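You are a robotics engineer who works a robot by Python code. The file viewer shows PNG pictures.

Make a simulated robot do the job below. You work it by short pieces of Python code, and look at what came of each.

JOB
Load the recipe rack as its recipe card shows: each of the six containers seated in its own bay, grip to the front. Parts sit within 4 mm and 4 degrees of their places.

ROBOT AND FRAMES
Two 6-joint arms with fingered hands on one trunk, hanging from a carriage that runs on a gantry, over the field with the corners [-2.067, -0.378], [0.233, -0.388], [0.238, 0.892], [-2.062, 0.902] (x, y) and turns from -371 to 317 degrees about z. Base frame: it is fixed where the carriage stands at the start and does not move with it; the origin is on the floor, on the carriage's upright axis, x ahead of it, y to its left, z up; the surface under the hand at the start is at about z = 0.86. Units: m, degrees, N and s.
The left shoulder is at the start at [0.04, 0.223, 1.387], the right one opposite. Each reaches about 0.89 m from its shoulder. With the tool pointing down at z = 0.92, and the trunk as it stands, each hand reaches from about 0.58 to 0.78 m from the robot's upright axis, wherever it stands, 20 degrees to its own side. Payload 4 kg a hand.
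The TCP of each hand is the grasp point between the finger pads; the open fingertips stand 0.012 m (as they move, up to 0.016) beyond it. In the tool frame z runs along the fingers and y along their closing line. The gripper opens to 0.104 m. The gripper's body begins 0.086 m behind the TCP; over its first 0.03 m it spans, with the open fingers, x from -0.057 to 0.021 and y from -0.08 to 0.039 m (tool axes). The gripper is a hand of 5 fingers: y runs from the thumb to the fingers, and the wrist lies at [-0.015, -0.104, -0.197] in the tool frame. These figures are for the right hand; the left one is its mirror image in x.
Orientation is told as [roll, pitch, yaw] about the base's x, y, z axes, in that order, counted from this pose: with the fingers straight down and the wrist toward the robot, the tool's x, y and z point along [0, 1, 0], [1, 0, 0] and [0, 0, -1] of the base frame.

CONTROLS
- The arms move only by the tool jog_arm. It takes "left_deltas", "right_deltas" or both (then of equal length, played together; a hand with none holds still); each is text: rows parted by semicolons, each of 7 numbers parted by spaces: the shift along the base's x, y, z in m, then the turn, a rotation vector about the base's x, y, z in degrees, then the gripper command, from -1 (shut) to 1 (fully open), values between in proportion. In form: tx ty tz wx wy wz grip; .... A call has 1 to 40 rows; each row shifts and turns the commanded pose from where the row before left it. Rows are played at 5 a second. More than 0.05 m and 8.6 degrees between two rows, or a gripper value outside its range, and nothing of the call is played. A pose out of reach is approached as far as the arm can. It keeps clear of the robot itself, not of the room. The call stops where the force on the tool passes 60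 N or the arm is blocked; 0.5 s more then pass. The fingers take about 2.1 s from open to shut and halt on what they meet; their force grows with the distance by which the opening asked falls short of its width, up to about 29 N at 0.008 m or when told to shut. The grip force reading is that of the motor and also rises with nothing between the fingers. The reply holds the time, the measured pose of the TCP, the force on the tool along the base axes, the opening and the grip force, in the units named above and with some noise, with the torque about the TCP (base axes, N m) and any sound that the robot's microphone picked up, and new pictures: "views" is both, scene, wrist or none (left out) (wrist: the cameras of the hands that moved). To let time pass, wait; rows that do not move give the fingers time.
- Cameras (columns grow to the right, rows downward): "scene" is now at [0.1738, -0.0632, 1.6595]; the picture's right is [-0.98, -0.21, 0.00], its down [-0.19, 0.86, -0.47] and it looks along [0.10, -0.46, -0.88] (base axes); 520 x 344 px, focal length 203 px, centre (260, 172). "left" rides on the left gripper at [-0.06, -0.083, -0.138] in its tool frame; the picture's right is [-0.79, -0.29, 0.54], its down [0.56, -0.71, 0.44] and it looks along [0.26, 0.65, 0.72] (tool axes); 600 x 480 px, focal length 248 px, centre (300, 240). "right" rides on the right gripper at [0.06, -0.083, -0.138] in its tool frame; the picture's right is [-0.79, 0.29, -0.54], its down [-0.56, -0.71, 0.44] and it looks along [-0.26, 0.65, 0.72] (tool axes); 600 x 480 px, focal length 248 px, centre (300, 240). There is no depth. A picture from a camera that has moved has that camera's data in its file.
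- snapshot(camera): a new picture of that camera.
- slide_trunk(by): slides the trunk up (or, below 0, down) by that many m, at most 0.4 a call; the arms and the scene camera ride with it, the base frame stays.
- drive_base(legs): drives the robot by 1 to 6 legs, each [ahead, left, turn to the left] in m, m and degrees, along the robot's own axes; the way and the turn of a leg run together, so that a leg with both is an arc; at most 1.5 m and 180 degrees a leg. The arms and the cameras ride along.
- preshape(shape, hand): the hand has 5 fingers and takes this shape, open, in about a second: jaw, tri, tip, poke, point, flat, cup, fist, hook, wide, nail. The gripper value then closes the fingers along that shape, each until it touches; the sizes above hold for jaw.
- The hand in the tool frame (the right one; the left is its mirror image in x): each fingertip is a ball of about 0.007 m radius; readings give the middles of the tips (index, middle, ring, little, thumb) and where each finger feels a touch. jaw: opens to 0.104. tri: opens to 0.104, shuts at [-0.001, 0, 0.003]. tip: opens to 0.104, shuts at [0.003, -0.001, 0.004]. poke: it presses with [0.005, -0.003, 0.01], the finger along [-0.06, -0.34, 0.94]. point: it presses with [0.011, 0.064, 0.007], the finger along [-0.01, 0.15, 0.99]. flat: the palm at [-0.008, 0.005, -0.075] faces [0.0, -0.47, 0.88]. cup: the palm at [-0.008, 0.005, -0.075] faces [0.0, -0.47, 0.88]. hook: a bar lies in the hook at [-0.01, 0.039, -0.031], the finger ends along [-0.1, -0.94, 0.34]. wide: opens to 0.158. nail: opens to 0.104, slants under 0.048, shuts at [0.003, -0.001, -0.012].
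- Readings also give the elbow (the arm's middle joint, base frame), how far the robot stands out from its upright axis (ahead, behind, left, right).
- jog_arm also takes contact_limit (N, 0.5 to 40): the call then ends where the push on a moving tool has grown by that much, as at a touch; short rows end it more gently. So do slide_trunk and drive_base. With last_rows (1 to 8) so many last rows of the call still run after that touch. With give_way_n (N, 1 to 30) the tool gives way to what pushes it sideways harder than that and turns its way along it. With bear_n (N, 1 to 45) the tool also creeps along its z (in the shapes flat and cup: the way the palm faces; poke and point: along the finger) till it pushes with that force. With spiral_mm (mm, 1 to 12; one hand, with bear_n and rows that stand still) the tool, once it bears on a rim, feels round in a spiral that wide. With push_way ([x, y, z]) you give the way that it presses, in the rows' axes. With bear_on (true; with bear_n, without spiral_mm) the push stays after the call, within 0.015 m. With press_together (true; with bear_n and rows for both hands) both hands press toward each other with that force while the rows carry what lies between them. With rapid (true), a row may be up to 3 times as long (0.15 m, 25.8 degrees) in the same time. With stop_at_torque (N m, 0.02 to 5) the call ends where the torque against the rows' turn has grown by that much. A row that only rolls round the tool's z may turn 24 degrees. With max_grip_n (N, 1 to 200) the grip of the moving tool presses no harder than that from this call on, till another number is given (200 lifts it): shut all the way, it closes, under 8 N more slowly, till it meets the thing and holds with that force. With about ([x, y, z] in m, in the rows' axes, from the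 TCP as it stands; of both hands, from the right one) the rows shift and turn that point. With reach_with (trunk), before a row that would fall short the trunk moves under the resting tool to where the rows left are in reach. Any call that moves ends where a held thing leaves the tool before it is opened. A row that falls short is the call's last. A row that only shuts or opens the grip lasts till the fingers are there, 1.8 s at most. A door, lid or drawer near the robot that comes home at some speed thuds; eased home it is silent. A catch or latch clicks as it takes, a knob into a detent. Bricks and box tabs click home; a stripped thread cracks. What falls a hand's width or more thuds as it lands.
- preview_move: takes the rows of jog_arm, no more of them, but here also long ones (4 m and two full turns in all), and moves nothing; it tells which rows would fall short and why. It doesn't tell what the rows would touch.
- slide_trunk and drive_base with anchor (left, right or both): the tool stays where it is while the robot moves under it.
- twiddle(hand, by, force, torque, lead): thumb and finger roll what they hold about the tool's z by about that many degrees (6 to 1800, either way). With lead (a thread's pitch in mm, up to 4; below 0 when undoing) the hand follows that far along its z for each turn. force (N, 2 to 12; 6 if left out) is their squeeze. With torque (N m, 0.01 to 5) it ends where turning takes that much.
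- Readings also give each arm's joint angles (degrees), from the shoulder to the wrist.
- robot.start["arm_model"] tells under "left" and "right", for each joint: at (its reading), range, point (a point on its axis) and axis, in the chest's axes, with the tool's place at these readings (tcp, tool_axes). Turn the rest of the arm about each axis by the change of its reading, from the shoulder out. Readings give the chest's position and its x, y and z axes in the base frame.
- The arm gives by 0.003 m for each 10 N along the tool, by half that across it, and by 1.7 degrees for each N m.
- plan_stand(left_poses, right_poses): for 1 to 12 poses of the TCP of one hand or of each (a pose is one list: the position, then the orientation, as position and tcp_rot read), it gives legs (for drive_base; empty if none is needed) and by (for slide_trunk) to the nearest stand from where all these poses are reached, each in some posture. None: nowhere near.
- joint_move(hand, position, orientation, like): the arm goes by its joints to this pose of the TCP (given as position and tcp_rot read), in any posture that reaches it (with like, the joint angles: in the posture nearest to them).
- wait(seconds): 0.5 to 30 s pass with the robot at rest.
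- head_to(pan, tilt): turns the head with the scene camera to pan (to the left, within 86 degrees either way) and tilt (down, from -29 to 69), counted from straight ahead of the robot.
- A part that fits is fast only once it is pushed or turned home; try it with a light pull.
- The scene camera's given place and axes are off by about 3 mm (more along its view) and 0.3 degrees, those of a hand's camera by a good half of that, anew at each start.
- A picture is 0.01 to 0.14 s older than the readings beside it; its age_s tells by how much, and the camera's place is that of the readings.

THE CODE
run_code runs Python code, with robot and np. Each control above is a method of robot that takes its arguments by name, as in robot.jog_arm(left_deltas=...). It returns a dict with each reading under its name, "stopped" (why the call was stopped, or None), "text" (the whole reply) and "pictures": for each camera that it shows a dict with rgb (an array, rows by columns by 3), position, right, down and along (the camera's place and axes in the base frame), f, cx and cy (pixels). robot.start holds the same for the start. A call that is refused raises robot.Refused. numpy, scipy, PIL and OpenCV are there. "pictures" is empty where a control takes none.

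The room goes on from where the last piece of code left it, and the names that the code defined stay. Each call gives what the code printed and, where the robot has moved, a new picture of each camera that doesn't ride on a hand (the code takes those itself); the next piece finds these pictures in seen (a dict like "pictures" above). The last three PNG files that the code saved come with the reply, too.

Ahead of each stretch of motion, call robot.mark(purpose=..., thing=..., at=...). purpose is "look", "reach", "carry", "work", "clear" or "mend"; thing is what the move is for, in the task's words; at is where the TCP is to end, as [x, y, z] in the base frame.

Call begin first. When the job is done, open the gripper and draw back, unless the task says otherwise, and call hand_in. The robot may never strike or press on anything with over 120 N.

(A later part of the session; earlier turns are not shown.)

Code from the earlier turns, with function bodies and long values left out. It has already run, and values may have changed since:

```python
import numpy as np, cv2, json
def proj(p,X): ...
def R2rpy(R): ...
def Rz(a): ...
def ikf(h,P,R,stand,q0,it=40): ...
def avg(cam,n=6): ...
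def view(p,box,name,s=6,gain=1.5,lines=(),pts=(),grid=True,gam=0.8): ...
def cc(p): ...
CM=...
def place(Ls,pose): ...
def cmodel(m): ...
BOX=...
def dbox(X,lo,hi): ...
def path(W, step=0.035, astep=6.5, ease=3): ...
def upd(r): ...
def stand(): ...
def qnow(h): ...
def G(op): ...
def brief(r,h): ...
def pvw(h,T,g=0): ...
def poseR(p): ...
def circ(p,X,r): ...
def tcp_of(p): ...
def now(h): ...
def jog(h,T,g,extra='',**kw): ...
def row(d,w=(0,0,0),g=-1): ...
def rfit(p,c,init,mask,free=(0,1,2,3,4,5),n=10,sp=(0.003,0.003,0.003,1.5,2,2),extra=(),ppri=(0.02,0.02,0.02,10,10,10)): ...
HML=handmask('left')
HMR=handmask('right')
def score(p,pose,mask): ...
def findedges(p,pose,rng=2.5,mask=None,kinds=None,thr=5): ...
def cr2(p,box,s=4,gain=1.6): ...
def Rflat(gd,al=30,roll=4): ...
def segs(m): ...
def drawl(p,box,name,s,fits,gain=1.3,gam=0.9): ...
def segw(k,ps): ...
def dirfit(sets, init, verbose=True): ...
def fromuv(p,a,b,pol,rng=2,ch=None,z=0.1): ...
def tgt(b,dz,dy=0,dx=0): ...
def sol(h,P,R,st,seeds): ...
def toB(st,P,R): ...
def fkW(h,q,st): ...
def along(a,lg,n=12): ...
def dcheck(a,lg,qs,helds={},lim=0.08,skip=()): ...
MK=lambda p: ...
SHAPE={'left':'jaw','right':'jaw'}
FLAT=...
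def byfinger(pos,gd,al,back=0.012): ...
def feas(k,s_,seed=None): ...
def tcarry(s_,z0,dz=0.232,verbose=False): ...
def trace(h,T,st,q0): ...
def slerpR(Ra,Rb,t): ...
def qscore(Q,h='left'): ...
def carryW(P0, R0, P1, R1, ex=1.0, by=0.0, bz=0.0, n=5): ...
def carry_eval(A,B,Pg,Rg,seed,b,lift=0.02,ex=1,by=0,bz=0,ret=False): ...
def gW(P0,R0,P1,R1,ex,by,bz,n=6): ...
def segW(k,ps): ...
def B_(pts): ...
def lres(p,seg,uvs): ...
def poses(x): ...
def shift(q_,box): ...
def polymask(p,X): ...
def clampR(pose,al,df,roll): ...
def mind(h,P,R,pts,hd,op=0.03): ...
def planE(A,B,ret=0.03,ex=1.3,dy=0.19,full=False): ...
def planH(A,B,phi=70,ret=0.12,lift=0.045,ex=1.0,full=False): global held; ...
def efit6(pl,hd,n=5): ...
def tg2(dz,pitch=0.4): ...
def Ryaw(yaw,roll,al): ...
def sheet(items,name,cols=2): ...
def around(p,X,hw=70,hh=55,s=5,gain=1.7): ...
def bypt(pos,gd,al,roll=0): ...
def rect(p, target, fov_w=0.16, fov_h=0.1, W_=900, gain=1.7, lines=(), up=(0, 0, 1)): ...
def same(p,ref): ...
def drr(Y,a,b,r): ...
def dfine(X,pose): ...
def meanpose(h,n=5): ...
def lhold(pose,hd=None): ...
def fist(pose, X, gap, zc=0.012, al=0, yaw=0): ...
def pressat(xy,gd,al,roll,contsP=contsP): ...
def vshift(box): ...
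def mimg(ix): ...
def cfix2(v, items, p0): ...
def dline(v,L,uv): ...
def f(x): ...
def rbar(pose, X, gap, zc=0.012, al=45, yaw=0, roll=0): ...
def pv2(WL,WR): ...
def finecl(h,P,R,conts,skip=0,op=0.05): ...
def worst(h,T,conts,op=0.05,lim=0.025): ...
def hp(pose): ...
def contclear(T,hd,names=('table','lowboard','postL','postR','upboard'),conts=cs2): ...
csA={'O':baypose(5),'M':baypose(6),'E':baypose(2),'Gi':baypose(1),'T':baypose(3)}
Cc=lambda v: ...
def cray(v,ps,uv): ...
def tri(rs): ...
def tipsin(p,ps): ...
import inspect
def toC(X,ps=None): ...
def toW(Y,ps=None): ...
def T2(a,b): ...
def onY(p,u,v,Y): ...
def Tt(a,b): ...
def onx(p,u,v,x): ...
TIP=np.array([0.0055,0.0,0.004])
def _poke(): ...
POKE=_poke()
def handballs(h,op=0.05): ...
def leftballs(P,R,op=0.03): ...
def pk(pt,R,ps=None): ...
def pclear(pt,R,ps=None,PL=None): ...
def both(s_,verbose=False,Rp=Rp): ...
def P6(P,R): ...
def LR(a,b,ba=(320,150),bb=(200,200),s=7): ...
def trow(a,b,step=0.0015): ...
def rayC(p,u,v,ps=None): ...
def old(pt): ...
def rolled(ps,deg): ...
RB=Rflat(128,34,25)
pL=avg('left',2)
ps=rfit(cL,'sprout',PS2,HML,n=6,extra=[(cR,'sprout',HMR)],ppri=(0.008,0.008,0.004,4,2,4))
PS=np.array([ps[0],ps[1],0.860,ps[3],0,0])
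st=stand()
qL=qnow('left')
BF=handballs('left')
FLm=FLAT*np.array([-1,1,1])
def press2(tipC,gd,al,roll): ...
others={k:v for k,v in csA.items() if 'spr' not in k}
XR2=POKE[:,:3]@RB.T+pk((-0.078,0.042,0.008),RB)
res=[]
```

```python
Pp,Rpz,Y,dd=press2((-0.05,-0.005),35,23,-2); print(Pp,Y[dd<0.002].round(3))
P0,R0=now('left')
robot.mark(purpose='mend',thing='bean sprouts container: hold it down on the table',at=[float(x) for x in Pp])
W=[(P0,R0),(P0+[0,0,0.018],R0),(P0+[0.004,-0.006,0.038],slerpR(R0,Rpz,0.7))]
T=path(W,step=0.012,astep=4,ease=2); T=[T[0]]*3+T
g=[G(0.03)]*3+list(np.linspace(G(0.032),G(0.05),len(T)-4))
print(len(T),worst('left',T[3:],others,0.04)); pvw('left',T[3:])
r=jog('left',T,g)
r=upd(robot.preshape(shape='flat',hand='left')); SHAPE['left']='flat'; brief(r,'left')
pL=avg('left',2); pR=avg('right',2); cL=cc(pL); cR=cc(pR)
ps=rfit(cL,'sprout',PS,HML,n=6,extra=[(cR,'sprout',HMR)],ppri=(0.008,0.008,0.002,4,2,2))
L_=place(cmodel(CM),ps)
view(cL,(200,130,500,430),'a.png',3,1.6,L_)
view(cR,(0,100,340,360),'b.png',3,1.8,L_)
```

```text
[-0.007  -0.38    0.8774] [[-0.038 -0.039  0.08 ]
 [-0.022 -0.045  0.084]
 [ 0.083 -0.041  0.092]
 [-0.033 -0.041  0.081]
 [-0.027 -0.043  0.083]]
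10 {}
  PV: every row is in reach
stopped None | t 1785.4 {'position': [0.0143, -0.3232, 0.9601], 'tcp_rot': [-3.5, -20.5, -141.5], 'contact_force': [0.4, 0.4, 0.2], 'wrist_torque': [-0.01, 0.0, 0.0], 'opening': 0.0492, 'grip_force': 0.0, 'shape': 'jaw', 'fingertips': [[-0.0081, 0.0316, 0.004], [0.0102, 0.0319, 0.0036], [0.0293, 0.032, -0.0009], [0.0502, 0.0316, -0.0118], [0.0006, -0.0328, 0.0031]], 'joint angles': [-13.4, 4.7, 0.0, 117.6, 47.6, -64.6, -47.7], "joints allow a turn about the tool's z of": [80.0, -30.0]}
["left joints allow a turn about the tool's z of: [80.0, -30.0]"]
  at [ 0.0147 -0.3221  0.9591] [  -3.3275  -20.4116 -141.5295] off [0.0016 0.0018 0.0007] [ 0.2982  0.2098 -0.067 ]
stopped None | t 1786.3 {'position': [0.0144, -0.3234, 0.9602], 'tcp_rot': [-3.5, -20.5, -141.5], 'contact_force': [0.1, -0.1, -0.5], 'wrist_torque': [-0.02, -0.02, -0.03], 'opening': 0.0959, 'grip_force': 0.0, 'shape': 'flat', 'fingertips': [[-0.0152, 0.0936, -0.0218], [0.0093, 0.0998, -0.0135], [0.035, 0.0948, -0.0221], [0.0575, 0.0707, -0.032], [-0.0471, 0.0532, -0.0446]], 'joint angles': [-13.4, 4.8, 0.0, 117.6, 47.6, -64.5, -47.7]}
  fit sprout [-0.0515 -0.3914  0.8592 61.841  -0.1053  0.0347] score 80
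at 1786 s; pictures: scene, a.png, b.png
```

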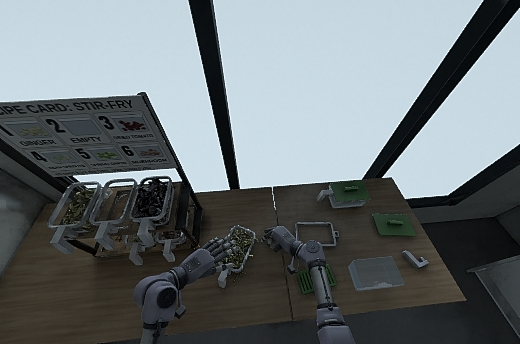

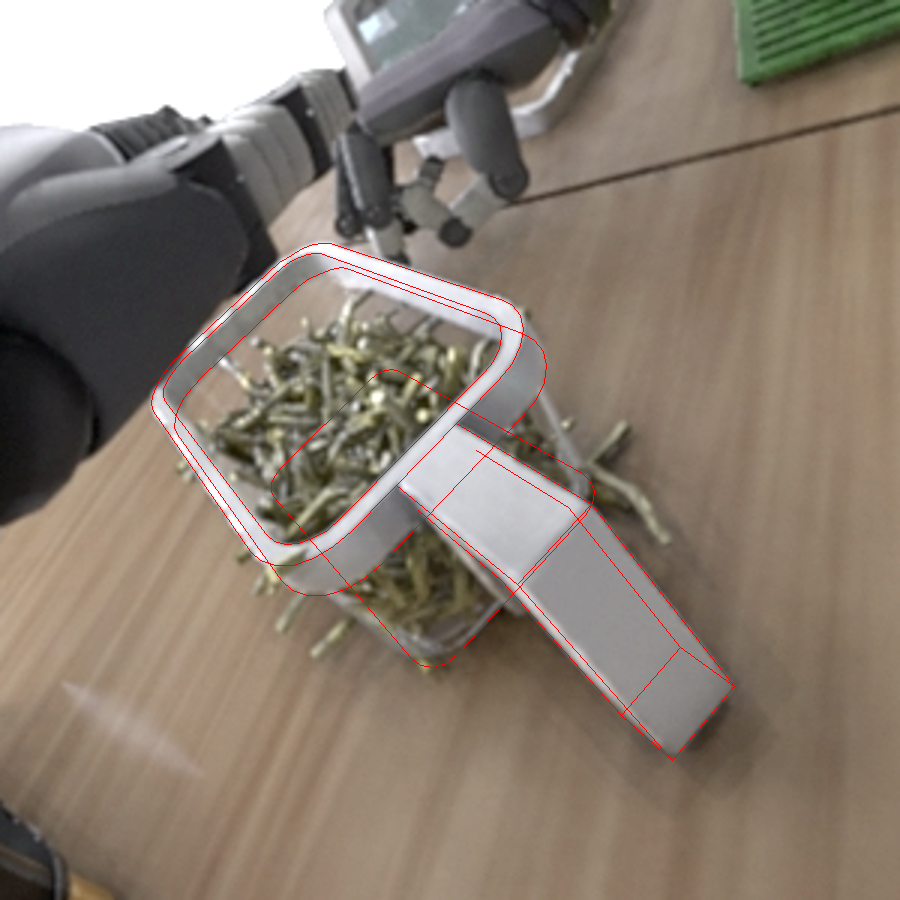

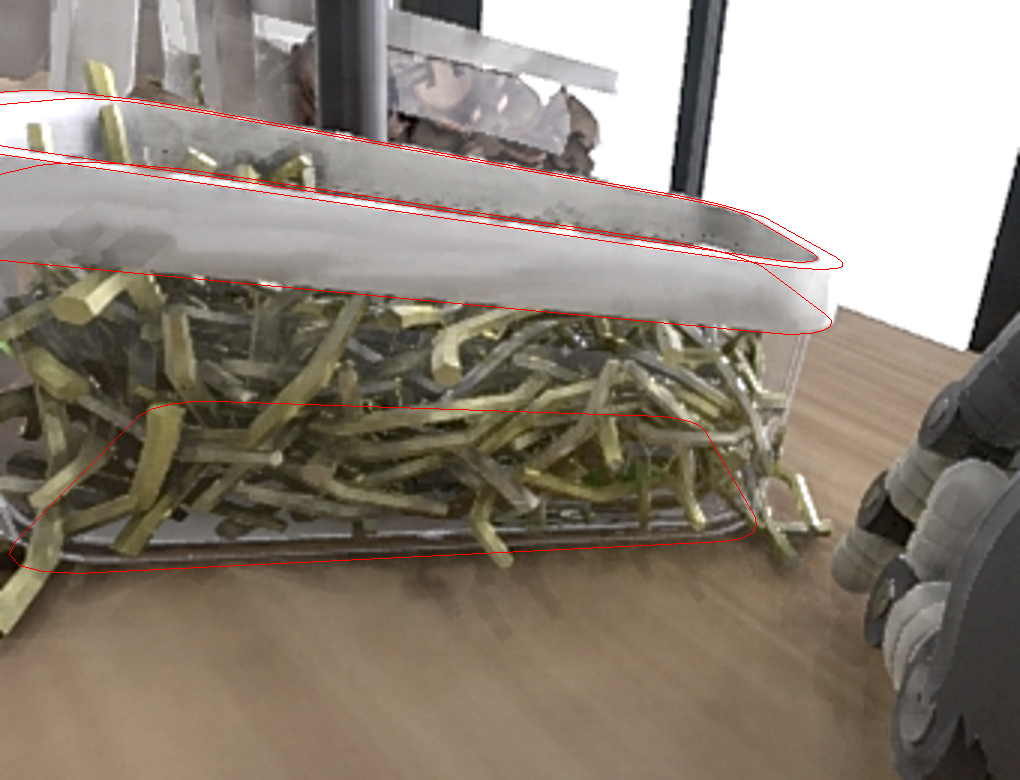

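```python
PS=np.array([ps[0],ps[1],0.860,ps[3],0,0])
Pp,Rpz,Y,dd=press2((-0.05,-0.005),35,23,-2)
P0,R0=now('left')
W=[(P0,R0),(Pp+[0,0,0.035],Rpz),(Pp+[0,0,0.008],Rpz)]
T=path(W,step=0.02,astep=4,ease=2); print(len(T),worst('left',T,others,0.04)); pvw('left',T)
r=jog('left',T,1)
r=upd(robot.jog_arm(left_deltas='; '.join([row((0,0,-0.002),g=1)]*8),contact_limit=5)); brief(r,'left')
r=upd(robot.jog_arm(left_deltas='; '.join([row((0,0,0),g=1)]*6),bear_n=14,bear_on=True)); brief(r,'left')
pL=avg('left',2); pR=avg('right',3); cL=cc(pL); cR=cc(pR)
ps=rfit(cR,'sprout',PS,HMR,n=6,ppri=(0.005,0.005,0.001,3,1,1))
L_=place(cmodel(CM),ps)
view(cL,(100,30,500,430),'a.png',2,1.6,L_)
view(cR,(0,60,340,360),'b.png',3,1.8,L_)
```

```text
9 {}
  PV: every row is in reach
stopped None | t 1788.4 {'position': [-0.0056, -0.3781, 0.8847], 'tcp_rot': [-2.1, -22.6, -144.2], 'contact_force': [0.1, -0.1, -0.5], 'wrist_torque': [0.01, 0.01, 0.04], 'opening': 0.0, 'grip_force': 0.1, 'shape': 'flat', 'fingertips': [[-0.0148, 0.0958, -0.0235], [0.01, 0.1063, -0.0196], [0.0357, 0.0973, -0.0236], [0.0587, 0.0751, -0.0361], [-0.0413, 0.0559, -0.0468]], 'joint angles': [-2.6, 3.0, 0.0, 94.1, 55.0, -57.4, -63.7], "joints allow a turn about the tool's z of": [120.0, -40.0]}
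["left joints allow a turn about the tool's z of: [120.0, -40.0]"]
  at [-0.0052 -0.3776  0.8847] [  -2.0486  -22.7291 -144.2954] off [-0.0013 -0.0012 -0.0008] [ 0.057  -0.2746 -0.0959]
stopped None | t 1790.5 {'position': [-0.0044, -0.3792, 0.8706], 'tcp_rot': [-1.9, -22.7, -144.4], 'contact_force': [-0.3, 1.1, 2.5], 'wrist_torque': [-0.08, -0.05, -0.09], 'opening': 0.0, 'grip_force': 0.0, 'shape': 'flat', 'fingertips': [[-0.0148, 0.0958, -0.0235], [0.01, 0.1063, -0.0196], [0.0351, 0.0978, -0.0247], [0.0587, 0.0751, -0.0361], [-0.0399, 0.0573, -0.0465]], 'touch': [None, None, [0.038, 0.0791, -0.0374], None, [-0.0224, -0.0057, -0.0699]], 'joint angles': [-2.0, 3.2, 0.0, 90.8, 56.7, -55.9, -66.5], "joints allow a turn about the tool's z of": [120.0, -40.0]}
["left joints allow a turn about the tool's z of: [120.0, -40.0]"]
stopped None | t 1792.2 {'position': [-0.0035, -0.3801, 0.8679], 'tcp_rot': [-1.6, -22.9, -144.7], 'contact_force': [-1.4, 1.5, 13.4], 'mean force': [-1.03, 1.81, 11.93], 'still pressing with': 14, 'wrist_torque': [-0.06, -0.17, -0.14], 'opening': 0.0, 'grip_force': 0.1, 'shape': 'flat', 'fingertips': [[-0.0148, 0.0958, -0.0235], [0.01, 0.1063, -0.0196], [0.0351, 0.0968, -0.0243], [0.0587, 0.0751, -0.0361], [-0.038, 0.0584, -0.0471]], 'touch': [None, None, [0.0369, 0.0767, -0.0386], None, [-0.0175, -0.0075, -0.0741]], 'joint angles': [-1.9, 3.3, 0.0, 90.3, 57.1, -55.6, -67.3], "joints allow a turn about the tool's z of": [120.0, -50.0]}
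["left joints allow a turn about the tool's z of: [120.0, -50.0]"]
  fit sprout [-0.0486 -0.3975  0.8576 61.2604  0.173   1.1   ] score 36
at 1792 s; pictures: scene, a.png, b.png
```

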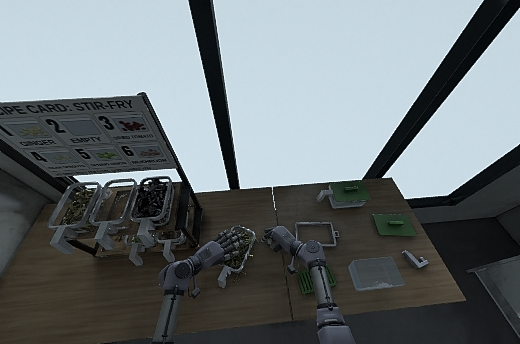

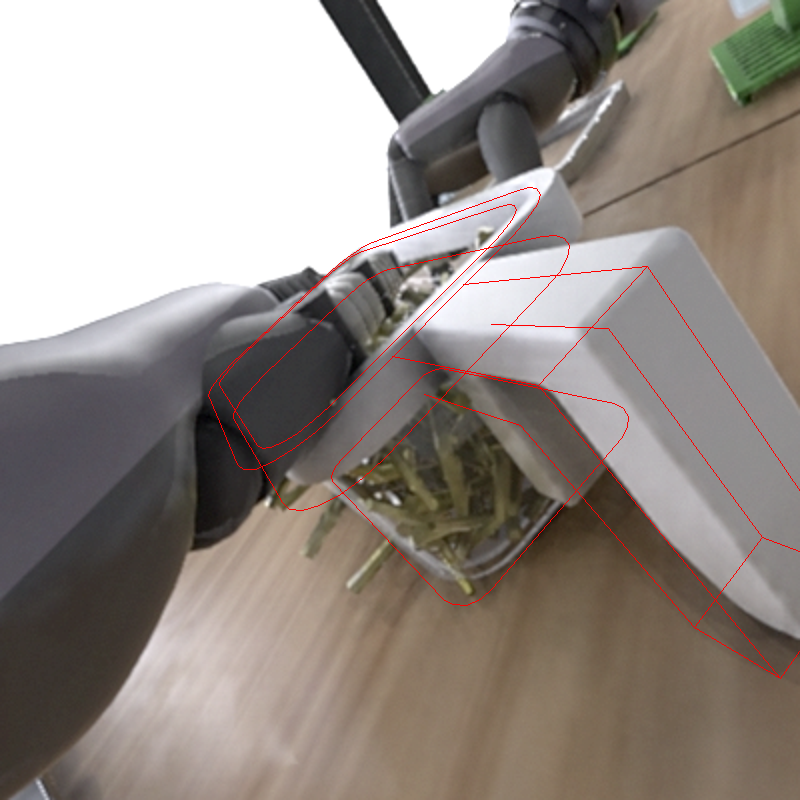

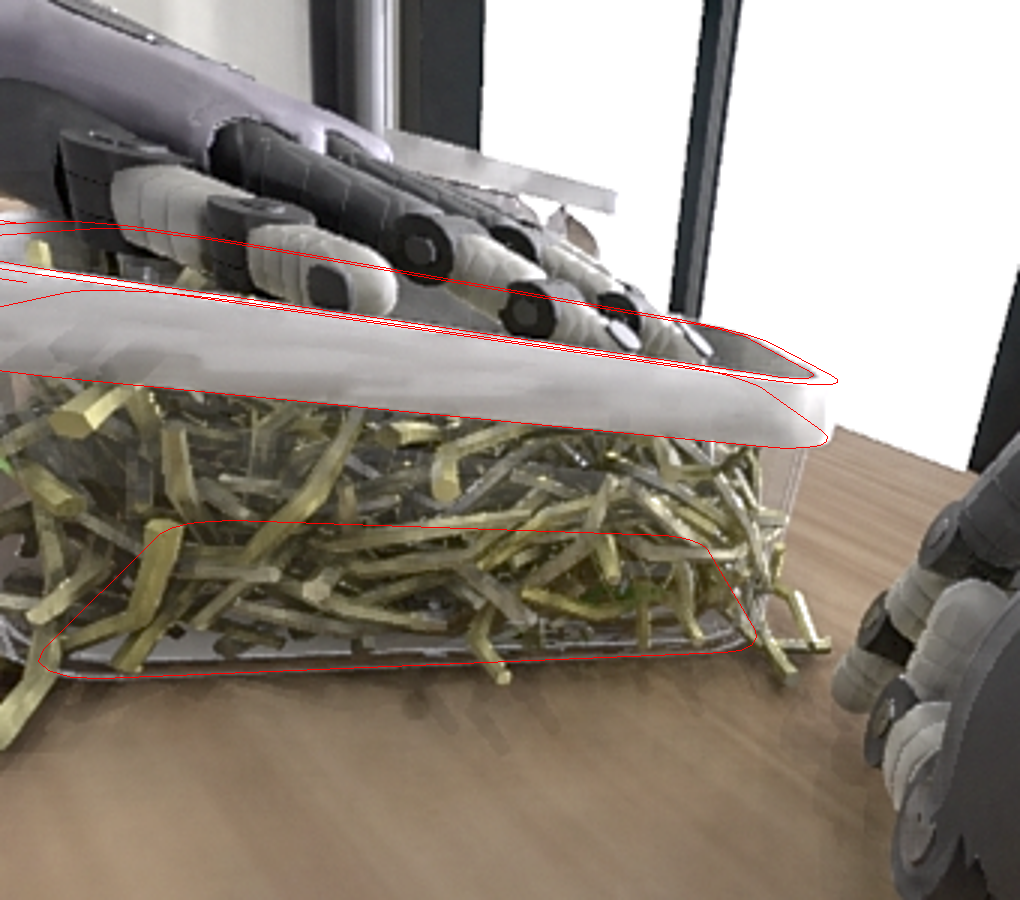

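```python
ps=rfit(cL,'sprout',PS,None if False else HML,n=1,extra=[(cR,'sprout',HMR)],ppri=(0.002,0.002,0.001,1,0.5,0.5))
Rc=poseR(PS)
for n,pt,uv in [('B1',(-0.0731,0.0553,0.002),(790,680)),('B3',(-0.0738,0.0614,0.0147),(813,640)),('B2',(-0.0884,0.042,0.0025),(830,645)),('M1',(-0.0089,0.0616,0.0102),(505,677))]:
    print(n,(proj(cR,toW(pt))[0]-[0,60])*3,uv)
P,R=tcp_of(pR); tip=P+R@TIP; t0=toC(tip); print(t0)
```

```text
fit sprout [-0.0524 -0.3936  0.8586 61.8823 -0.0792  1.1469] score 61
B1 [786.401  675.9345] (790, 680)
B3 [806.4556 643.834 ] (813, 640)
B2 [823.4484 645.1343] (830, 645)
M1 [497.6306 676.48  ] (505, 677)
[-0.083   0.0761  0.0129]
at 1792 s; pictures: none, as the robot has not moved
```

```python
robot.mark(purpose='mend',thing='bean sprouts container: sprouts sticking out at its back corner',at=[float(x) for x in pk((-0.0745,0.05,0.0072),RB)])
a_=(-0.0745,0.072,0.0072); b_=(-0.0735,0.0505,0.0072)
rs=trow(t0,a_,0.004)+trow(a_,b_)+[row((0,0,0))]*3
r=upd(robot.jog_arm(right_deltas='; '.join(rs),contact_limit=7)); brief(r,'right'); print(r.get('left_contact_force'),r.get('left_still pressing with'))
pR=avg('right',2); cR=cc(pR)
P,R=tcp_of(pR); tip=P+R@np.array(r['right_fingertips'][0]); print(toC(tip))
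view(cR,(180,200,340,340),'b.png',7,1.8,[(circ(cR,tip,0.007),(0,255,0))]+place(cmodel(CM),PS))
```

```text
stopped None | t 1797.6 {'position': [-0.1364, -0.4317, 0.8666], 'tcp_rot': [29.3, -30.4, -67.8], 'contact_force': [0.6, 0.1, -0.3], 'mean force': [0.14, -0.1, 0.07], 'wrist_torque': [0.0, 0.0, 0.01], 'opening': 0.0002, 'grip_force': 0.1, 'shape': 'poke', 'fingertips': [[0.0052, -0.0014, 0.0031], [-0.0102, -0.0033, -0.0467], [-0.026, -0.0061, -0.0556], [-0.0422, -0.0096, -0.062], [0.0061, -0.0029, -0.0415]], 'touch': [[0.0032, -0.0036, 0.008], None, None, None, None], 'joint angles': [13.3, -7.6, 0.0, 62.8, 71.5, -46.9, -66.5], "joints allow a turn about the tool's z of": [10.0, -30.0]}
["right joints allow a turn about the tool's z of: [10.0, -30.0]"]
[-0.6, 3.3, 12.1] 14
[-0.0699  0.054   0.0052]
at 1798 s; pictures: scene, b.png
```

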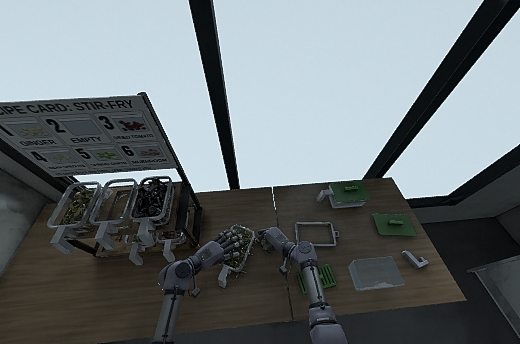

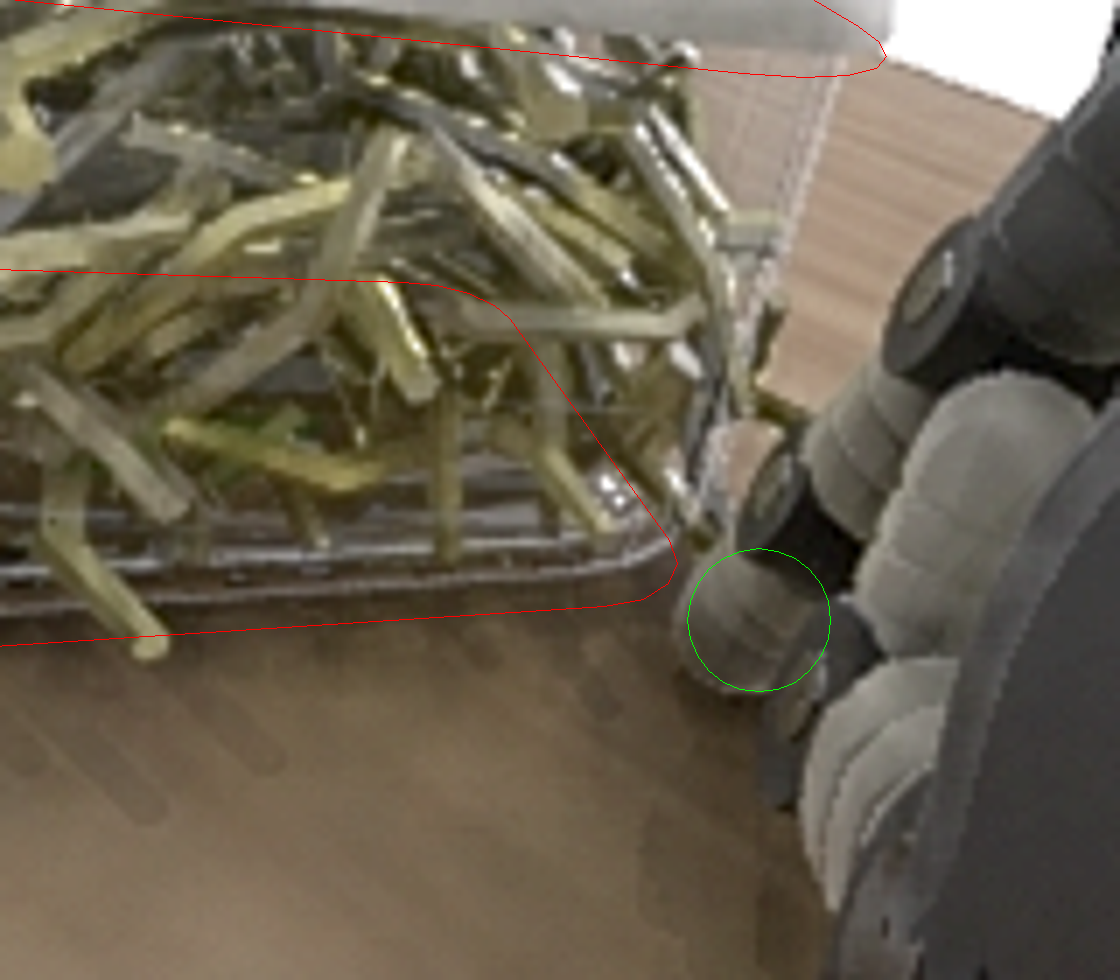

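```python
pR=avg('right',4); cR=cc(pR); pL=avg('left',3); cL=cc(pL); print(pR['sd'])
P,R=tcp_of(pR); tip=P+R@np.array(r['right_fingertips'][0]); print(P,R2rpy(R),toC(tip))
for n,pt,uv in [('M1',(-0.0103,0.0616,0.0102),(150,643)),('M2',(-0.049,0.052,0.010),(603,527))]:
    print(n,(proj(cR,toW(pt))[0]-[180,200])*7,uv)
ps=rfit(cR,'sprout',PS,HMR,free=(0,1,2,3),n=6,ppri=(0.004,0.004,0.002,1,1,1)); print(toC(tip,np.array(ps)))
view(cR,(0,60,340,360),'b.png',3,1.8,place(cmodel(CM),ps))
view(cL,(100,30,500,430),'a.png',2,1.6,place(cmodel(CM),PS))
```

```text
[0. 0. 0.]
[-0.1373 -0.4309  0.8661] [ 29.3246 -30.3684 -67.6426] [-0.0699  0.054   0.0052]
M1 [118.198  670.0114] (150, 643)
M2 [558.5151 578.7362] (603, 527)
  fit sprout [-0.0431 -0.3945  0.8597 63.1199  0.      0.    ] score 27
[-0.0698  0.0644  0.0056]
at 1798 s; pictures: b.png, a.png
```

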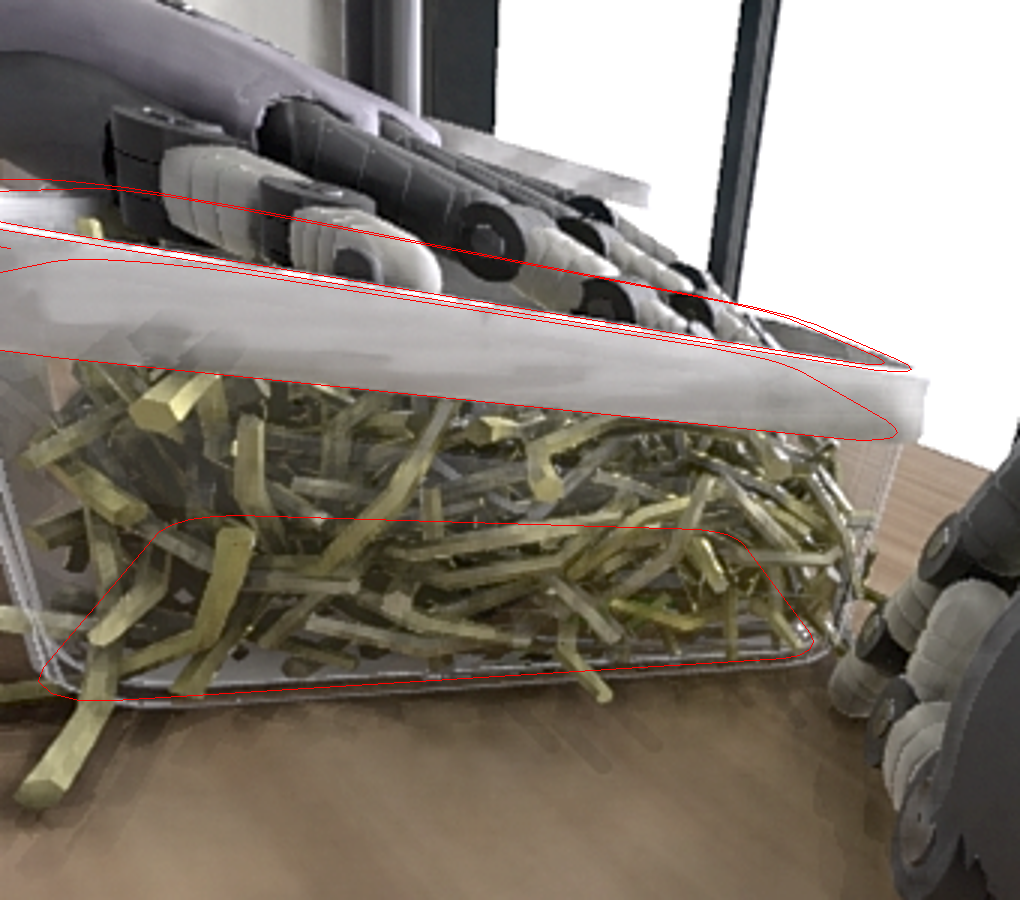

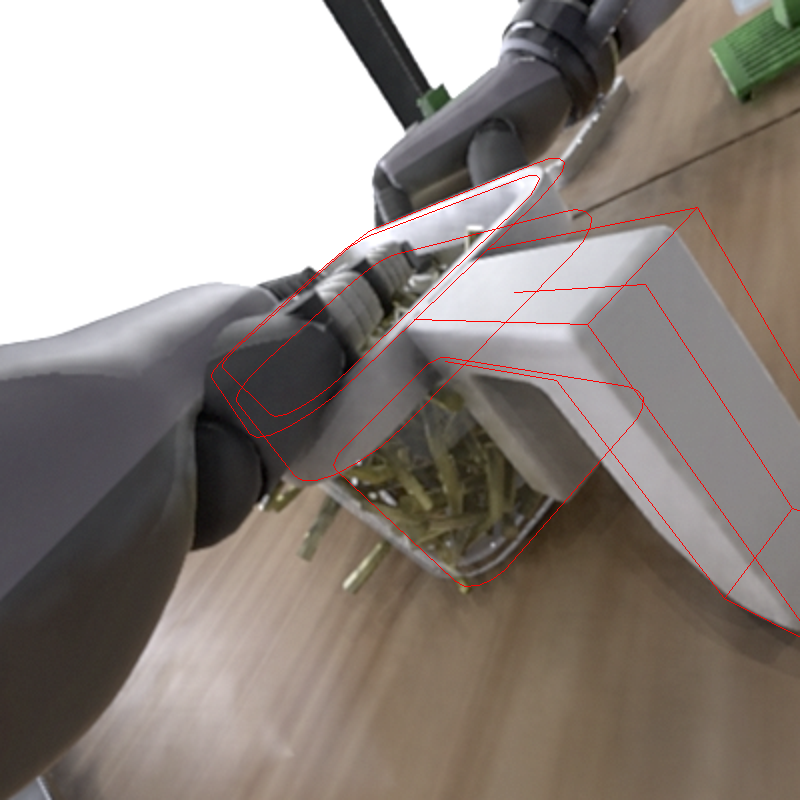

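```python
print(type(HML),getattr(HML,'shape',None)); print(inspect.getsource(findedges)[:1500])
best=[]
for dx in np.arange(-0.002,0.0081,0.002):
  for dy in np.arange(-0.008,0.0021,0.002):
    for dyaw in (-1,0,1,2):
        p_=PS+[dx,dy,-0.0008,dyaw,0,0]; best.append((score(cL,p_,HML)+score(cR,p_,HMR),p_))
best.sort(key=lambda x:-x[0]); print(best[:3])
ps=rfit(cL,'sprout',best[0][1],HML,n=8,sp=(0.0015,0.0015,0.001,0.7,0.5,0.5),extra=[(cR,'sprout',HMR)],ppri=(0.004,0.004,0.002,2,1,1)); print(toC(tip,np.array(ps)))
view(cR,(0,60,340,360),'b.png',3,1.8,place(cmodel(CM),ps))
view(cL,(100,30,500,430),'a.png',2,1.6,place(cmodel(CM),ps))
```

```text
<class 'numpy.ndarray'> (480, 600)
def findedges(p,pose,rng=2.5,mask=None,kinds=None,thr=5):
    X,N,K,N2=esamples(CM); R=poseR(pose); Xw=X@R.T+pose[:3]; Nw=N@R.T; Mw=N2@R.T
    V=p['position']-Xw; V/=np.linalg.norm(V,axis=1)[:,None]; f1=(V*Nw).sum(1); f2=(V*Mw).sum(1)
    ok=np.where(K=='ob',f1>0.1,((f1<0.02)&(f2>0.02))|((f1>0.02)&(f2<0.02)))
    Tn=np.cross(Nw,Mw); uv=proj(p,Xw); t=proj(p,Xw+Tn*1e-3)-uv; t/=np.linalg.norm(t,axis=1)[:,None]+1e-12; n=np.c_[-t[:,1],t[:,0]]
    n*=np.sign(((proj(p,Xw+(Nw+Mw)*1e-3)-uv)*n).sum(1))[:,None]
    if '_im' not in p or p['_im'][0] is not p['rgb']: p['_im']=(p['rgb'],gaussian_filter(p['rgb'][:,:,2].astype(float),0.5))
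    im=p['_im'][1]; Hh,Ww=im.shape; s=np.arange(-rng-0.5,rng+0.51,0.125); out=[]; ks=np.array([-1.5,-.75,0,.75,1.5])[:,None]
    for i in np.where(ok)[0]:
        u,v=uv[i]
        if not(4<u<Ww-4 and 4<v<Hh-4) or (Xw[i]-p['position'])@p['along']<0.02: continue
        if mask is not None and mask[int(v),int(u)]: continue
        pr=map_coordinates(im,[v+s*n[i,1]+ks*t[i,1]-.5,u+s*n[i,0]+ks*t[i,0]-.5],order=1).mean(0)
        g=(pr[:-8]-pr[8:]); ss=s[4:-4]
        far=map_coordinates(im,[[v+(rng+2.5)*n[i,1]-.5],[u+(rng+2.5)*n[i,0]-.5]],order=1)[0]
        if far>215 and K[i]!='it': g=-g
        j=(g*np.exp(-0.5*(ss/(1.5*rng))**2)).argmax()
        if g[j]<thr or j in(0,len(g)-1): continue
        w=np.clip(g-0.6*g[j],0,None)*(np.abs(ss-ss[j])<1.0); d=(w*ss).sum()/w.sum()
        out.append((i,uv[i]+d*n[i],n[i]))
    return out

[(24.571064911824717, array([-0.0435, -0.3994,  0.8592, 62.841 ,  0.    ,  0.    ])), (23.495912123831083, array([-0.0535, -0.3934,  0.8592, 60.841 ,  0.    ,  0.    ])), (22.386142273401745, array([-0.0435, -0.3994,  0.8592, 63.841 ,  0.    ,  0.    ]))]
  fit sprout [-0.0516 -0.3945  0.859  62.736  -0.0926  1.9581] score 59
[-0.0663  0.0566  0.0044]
at 1798 s; pictures: b.png, a.png
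```

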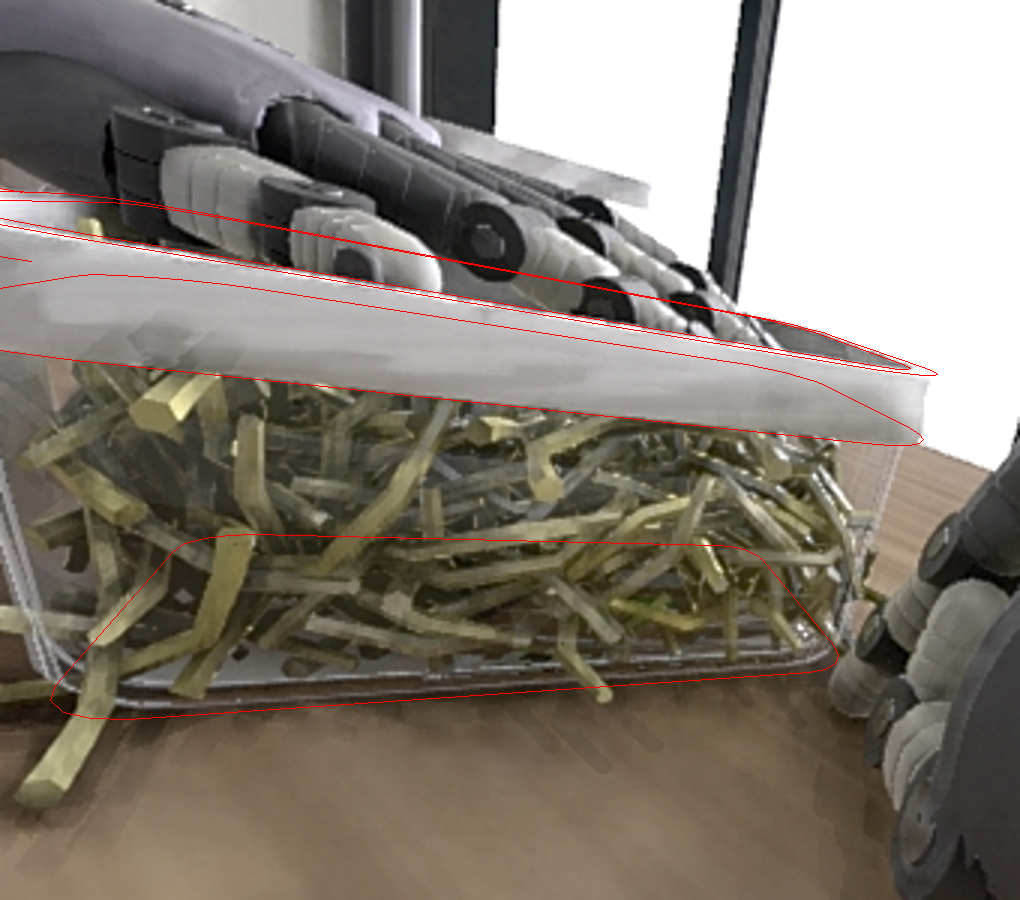

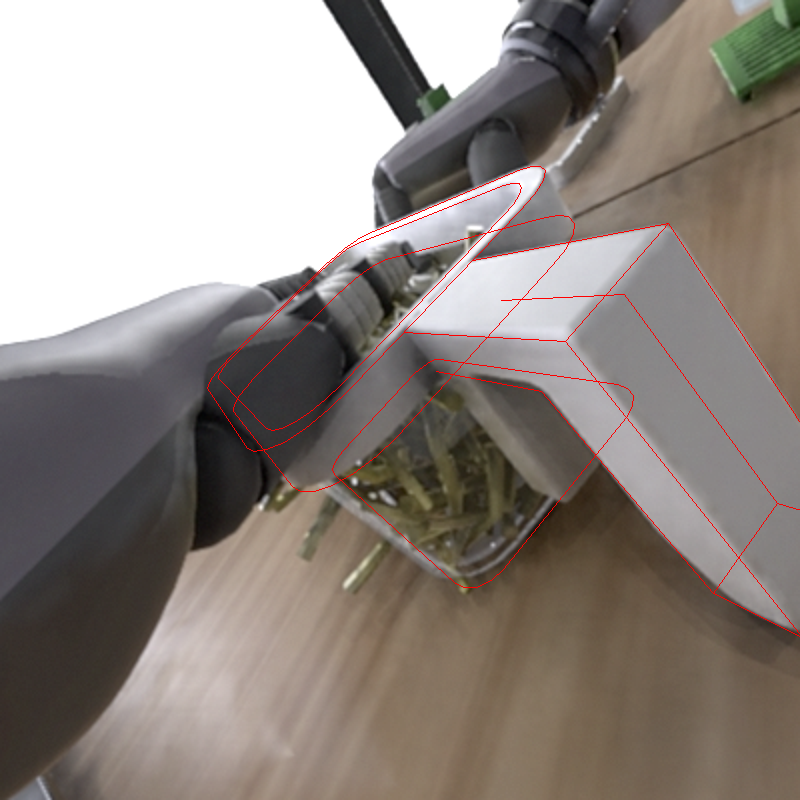

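```python
PS=np.array(ps); Rc=Rz(PS[3])
t0=toC(tip)
rs=trow((0,0,0),(0.0,0.014,0.0012),0.005)+trow((0,0,0),(-0.009,0.005,0.0),0.005)
r=upd(robot.jog_arm(right_deltas='; '.join(rs))); brief(r,'right'); print(r.get('left_contact_force'),r.get('left_still pressing with'))
pR=avg('right',3); cR=cc(pR); pL=avg('left',2); cL=cc(pL)
ps=rfit(cL,'sprout',PS,HML,n=6,sp=(0.0015,0.0015,0.001,0.7,0.5,0.5),extra=[(cR,'sprout',HMR)],ppri=(0.003,0.003,0.001,1,1,1))
P,R=tcp_of(pR); tip=P+R@np.array(r['right_fingertips'][0]); print(tip,toC(tip,np.array(ps)))
view(cR,(180,200,340,340),'b.png',7,1.8,[(circ(cR,tip,0.007),(0,255,0))]+place(cmodel(CM),ps),pts=[toW(x,np.array(ps)) for x in [(-0.0731,0.0553,0.002),(-0.0738,0.0614,0.0147),(-0.0884,0.042,0.0025),(-0.0089,0.0616,0.0102)]])
```

```text
stopped None | t 1799.3 {'position': [-0.157, -0.4316, 0.8666], 'tcp_rot': [29.3, -30.4, -67.8], 'contact_force': [0.4, -0.2, -0.3], 'wrist_torque': [0.0, 0.04, -0.01], 'opening': 0.0002, 'grip_force': 0.0, 'shape': 'poke', 'fingertips': [[0.0052, -0.0014, 0.0031], [-0.0102, -0.0033, -0.0467], [-0.026, -0.0061, -0.0556], [-0.0422, -0.0096, -0.062], [0.0061, -0.0029, -0.0415]], 'joint angles': [13.4, -5.3, 0.0, 63.2, 73.3, -48.0, -66.2], "joints allow a turn about the tool's z of": [20.0, -30.0]}
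["right joints allow a turn about the tool's z of: [20.0, -30.0]"]
[-2.0, 0.6, 14.3] 14
  fit sprout [-0.0514 -0.3946  0.8588 62.8332 -0.1733  1.1192] score 52
[-0.154  -0.428   0.8664] [-0.0765  0.0762  0.0063]
at 1799 s; pictures: scene, b.png
```

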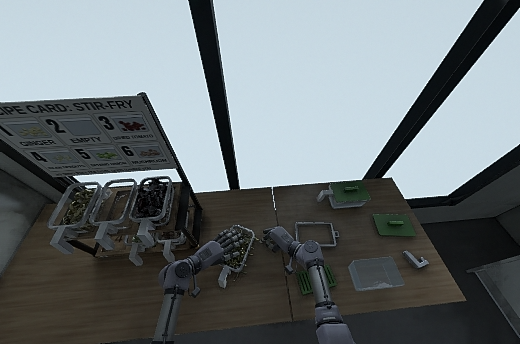

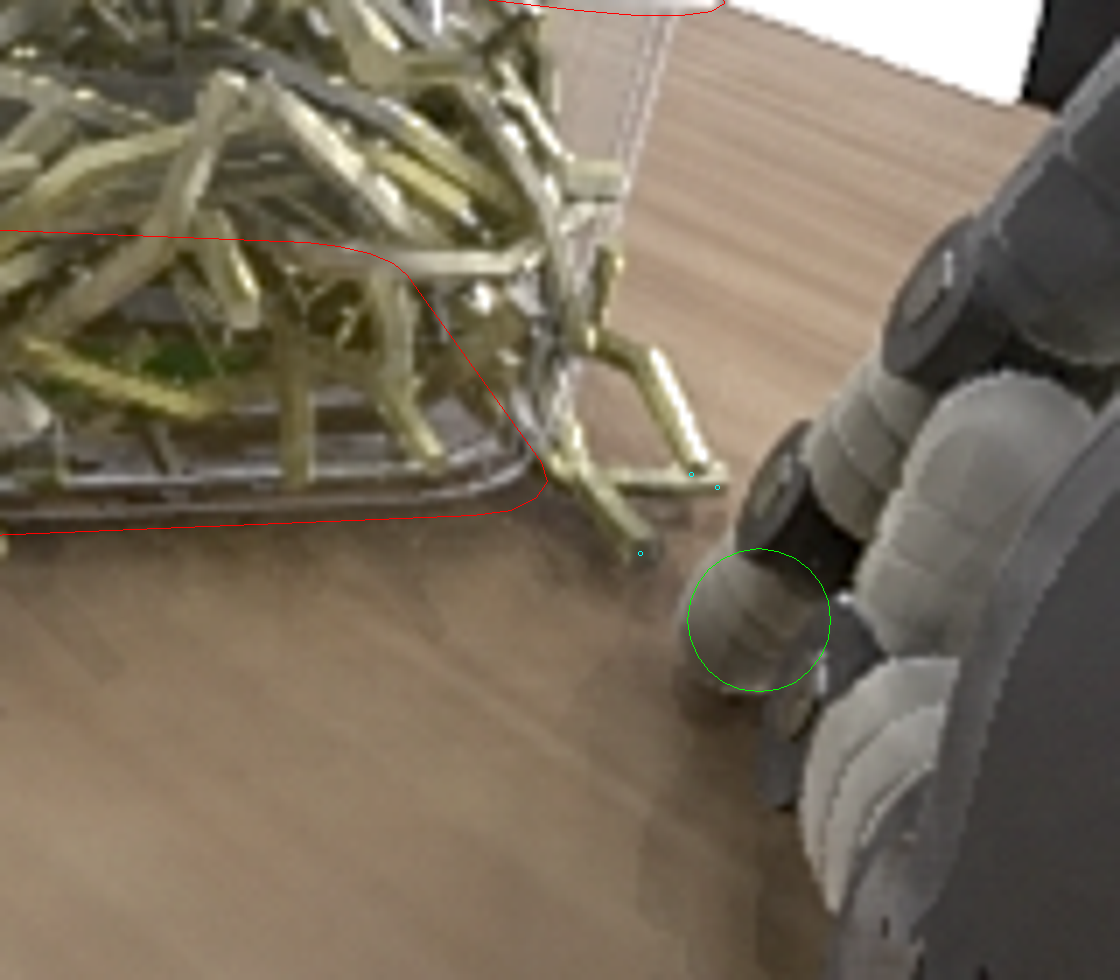

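```python
PS=np.array(ps); Rc=Rz(PS[3])
rs=trow((-0.0765,0.0762,0),(-0.0748,0.067,0.0003),0.003)+trow((-0.0748,0.067,0),(-0.074,0.049,0.0003))+[row((0,0,0))]*3
r=upd(robot.jog_arm(right_deltas='; '.join(rs),contact_limit=7)); brief(r,'right'); print(r.get('left_contact_force'),r.get('left_still pressing with'))
pR=avg('right',2); cR=cc(pR); pL=avg('left',2); cL=cc(pL)
ps=rfit(cL,'sprout',PS,HML,n=8,sp=(0.002,0.002,0.001,1,0.5,0.7),extra=[(cR,'sprout',HMR)],ppri=(0.004,0.004,0.001,2,1,1))
P,R=tcp_of(pR); tip=P+R@np.array(r['right_fingertips'][0]); print(tip,toC(tip,np.array(ps)))
view(cR,(180,200,340,340),'b.png',7,1.8,[(circ(cR,tip,0.007),(0,255,0))]+place(cmodel(CM),ps),pts=[toW(x,np.array(ps)) for x in [(-0.0731,0.0553,0.002),(-0.0738,0.0614,0.0147),(-0.0884,0.042,0.0025),(-0.0089,0.0616,0.0102)]])
```

```text
stopped None | t 1803.8 {'position': [-0.1314, -0.4431, 0.8688], 'tcp_rot': [29.2, -30.4, -67.8], 'contact_force': [-0.5, -0.5, -0.7], 'mean force': [-1.26, 0.25, 0.02], 'wrist_torque': [-0.02, -0.02, -0.01], 'opening': 0.0002, 'grip_force': 0.0, 'shape': 'poke', 'fingertips': [[0.0059, 0.0015, 0.0038], [-0.0102, -0.0033, -0.0467], [-0.026, -0.0061, -0.0556], [-0.0422, -0.0096, -0.062], [0.0061, -0.0029, -0.0415]], 'touch': [[0.0104, 0.0043, 0.0109], None, None, None, None], 'joint angles': [15.5, -8.1, 0.0, 60.1, 71.5, -46.2, -67.0], "joints allow a turn about the tool's z of": [10.0, -30.0]}
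["right joints allow a turn about the tool's z of: [10.0, -30.0]"]
[-1.8, -0.5, 12.6] 14
  fit sprout [-0.0506 -0.3969  0.8584 64.9664 -0.257   0.7855] score 45
[-0.1241 -0.4415  0.8691] [-0.0715  0.0479  0.0103]
at 1806 s; pictures: scene, b.png
```

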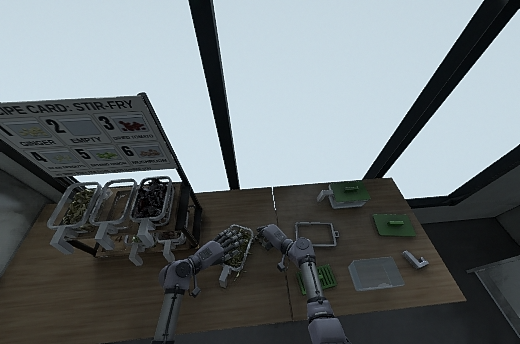

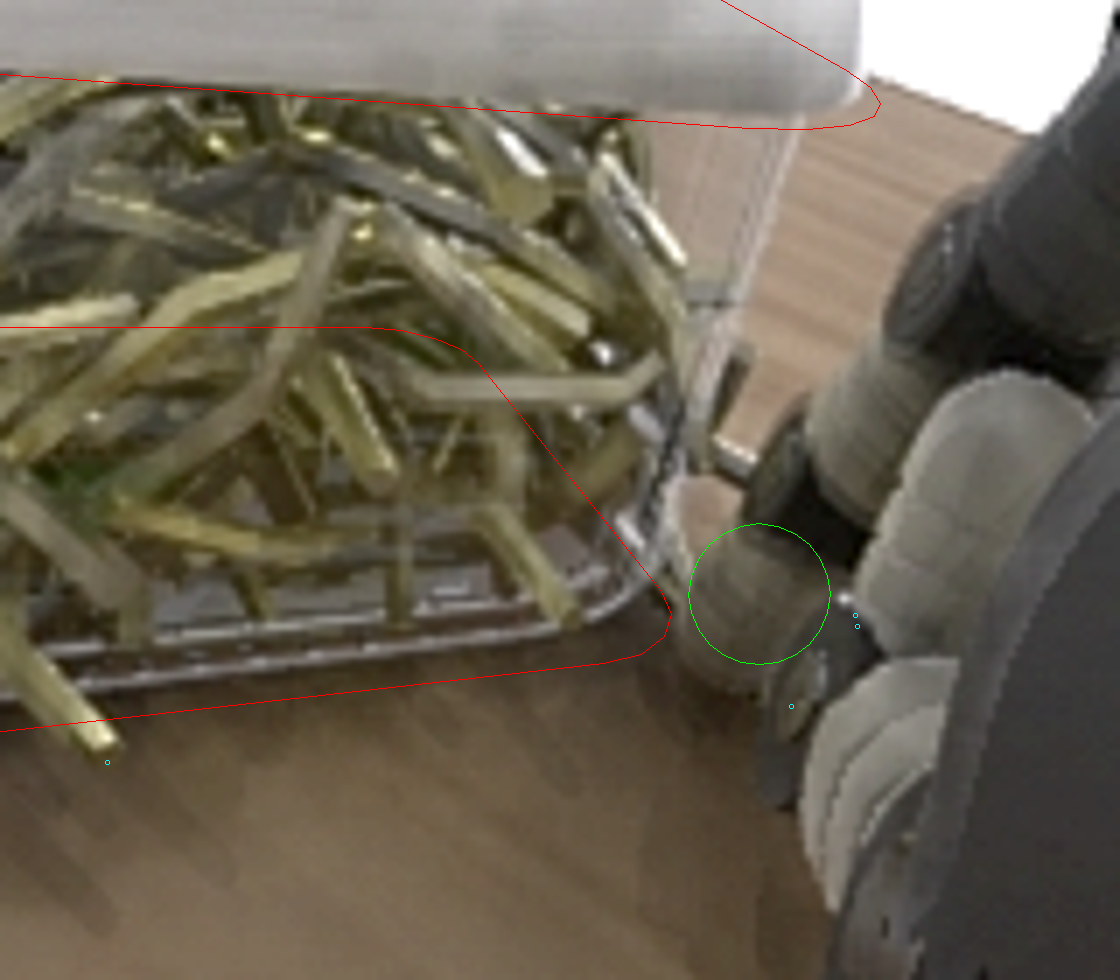

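```python
PS=np.array(ps); Rc=Rz(PS[3])
rs=trow((0,0,0),(-0.003,0.028,0.003),0.005)
r=upd(robot.jog_arm(right_deltas='; '.join(rs))); brief(r,'right')
pR=avg('right',2); cR=cc(pR); pL=avg('left',2); cL=cc(pL)
ps=rfit(cL,'sprout',PS,HML,n=8,sp=(0.002,0.002,0.001,1,0.5,0.7),extra=[(cR,'sprout',HMR)],ppri=(0.004,0.004,0.001,2,1,1))
P,R=tcp_of(pR); tip=P+R@np.array(r['right_fingertips'][0]); print(tip,toC(tip,np.array(ps)))
STB=[(-0.0731,0.0553,0.002),(-0.0738,0.0614,0.0147),(-0.0884,0.042,0.0025),(-0.0089,0.0616,0.0102)]
view(cR,(160,180,340,340),'b.png',6,1.8,[(circ(cR,tip,0.007),(0,255,0))]+place(cmodel(CM),ps),pts=[toW(x,np.array(ps)) for x in STB])
view(cL,(100,30,500,430),'a.png',2,1.6,place(cmodel(CM),ps))
print(r['left_touch'] if 'left_touch' in r else None, r['left_wrist_torque'], r['left_contact_force'])
```

```text
stopped None | t 1812.4 {'position': [-0.1581, -0.4338, 0.8719], 'tcp_rot': [29.2, -30.4, -67.8], 'contact_force': [0.9, 1.0, 0.0], 'wrist_torque': [-0.04, 0.01, -0.02], 'opening': 0.0002, 'grip_force': 0.2, 'shape': 'poke', 'fingertips': [[0.0047, -0.0016, 0.0024], [-0.0102, -0.0033, -0.0467], [-0.026, -0.0061, -0.0556], [-0.0422, -0.0096, -0.062], [0.0061, -0.0029, -0.0415]], 'joint angles': [13.4, -5.3, 0.0, 64.1, 72.6, -48.2, -65.1], "joints allow a turn about the tool's z of": [20.0, -30.0]}
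["right joints allow a turn about the tool's z of: [20.0, -30.0]"]
  fit sprout [-0.0504 -0.3959  0.8589 64.5588 -0.24    0.6031] score 47
[-0.1544 -0.4308  0.8711] [-0.0762  0.0791  0.0118]
[None, None, [0.0365, 0.0669, -0.0449], None, [-0.0191, -0.0104, -0.0749]] [0.49, -0.36, 0.02] [-1.8, -0.7, 12.3]
at 1815 s; pictures: scene, b.png, a.png
```

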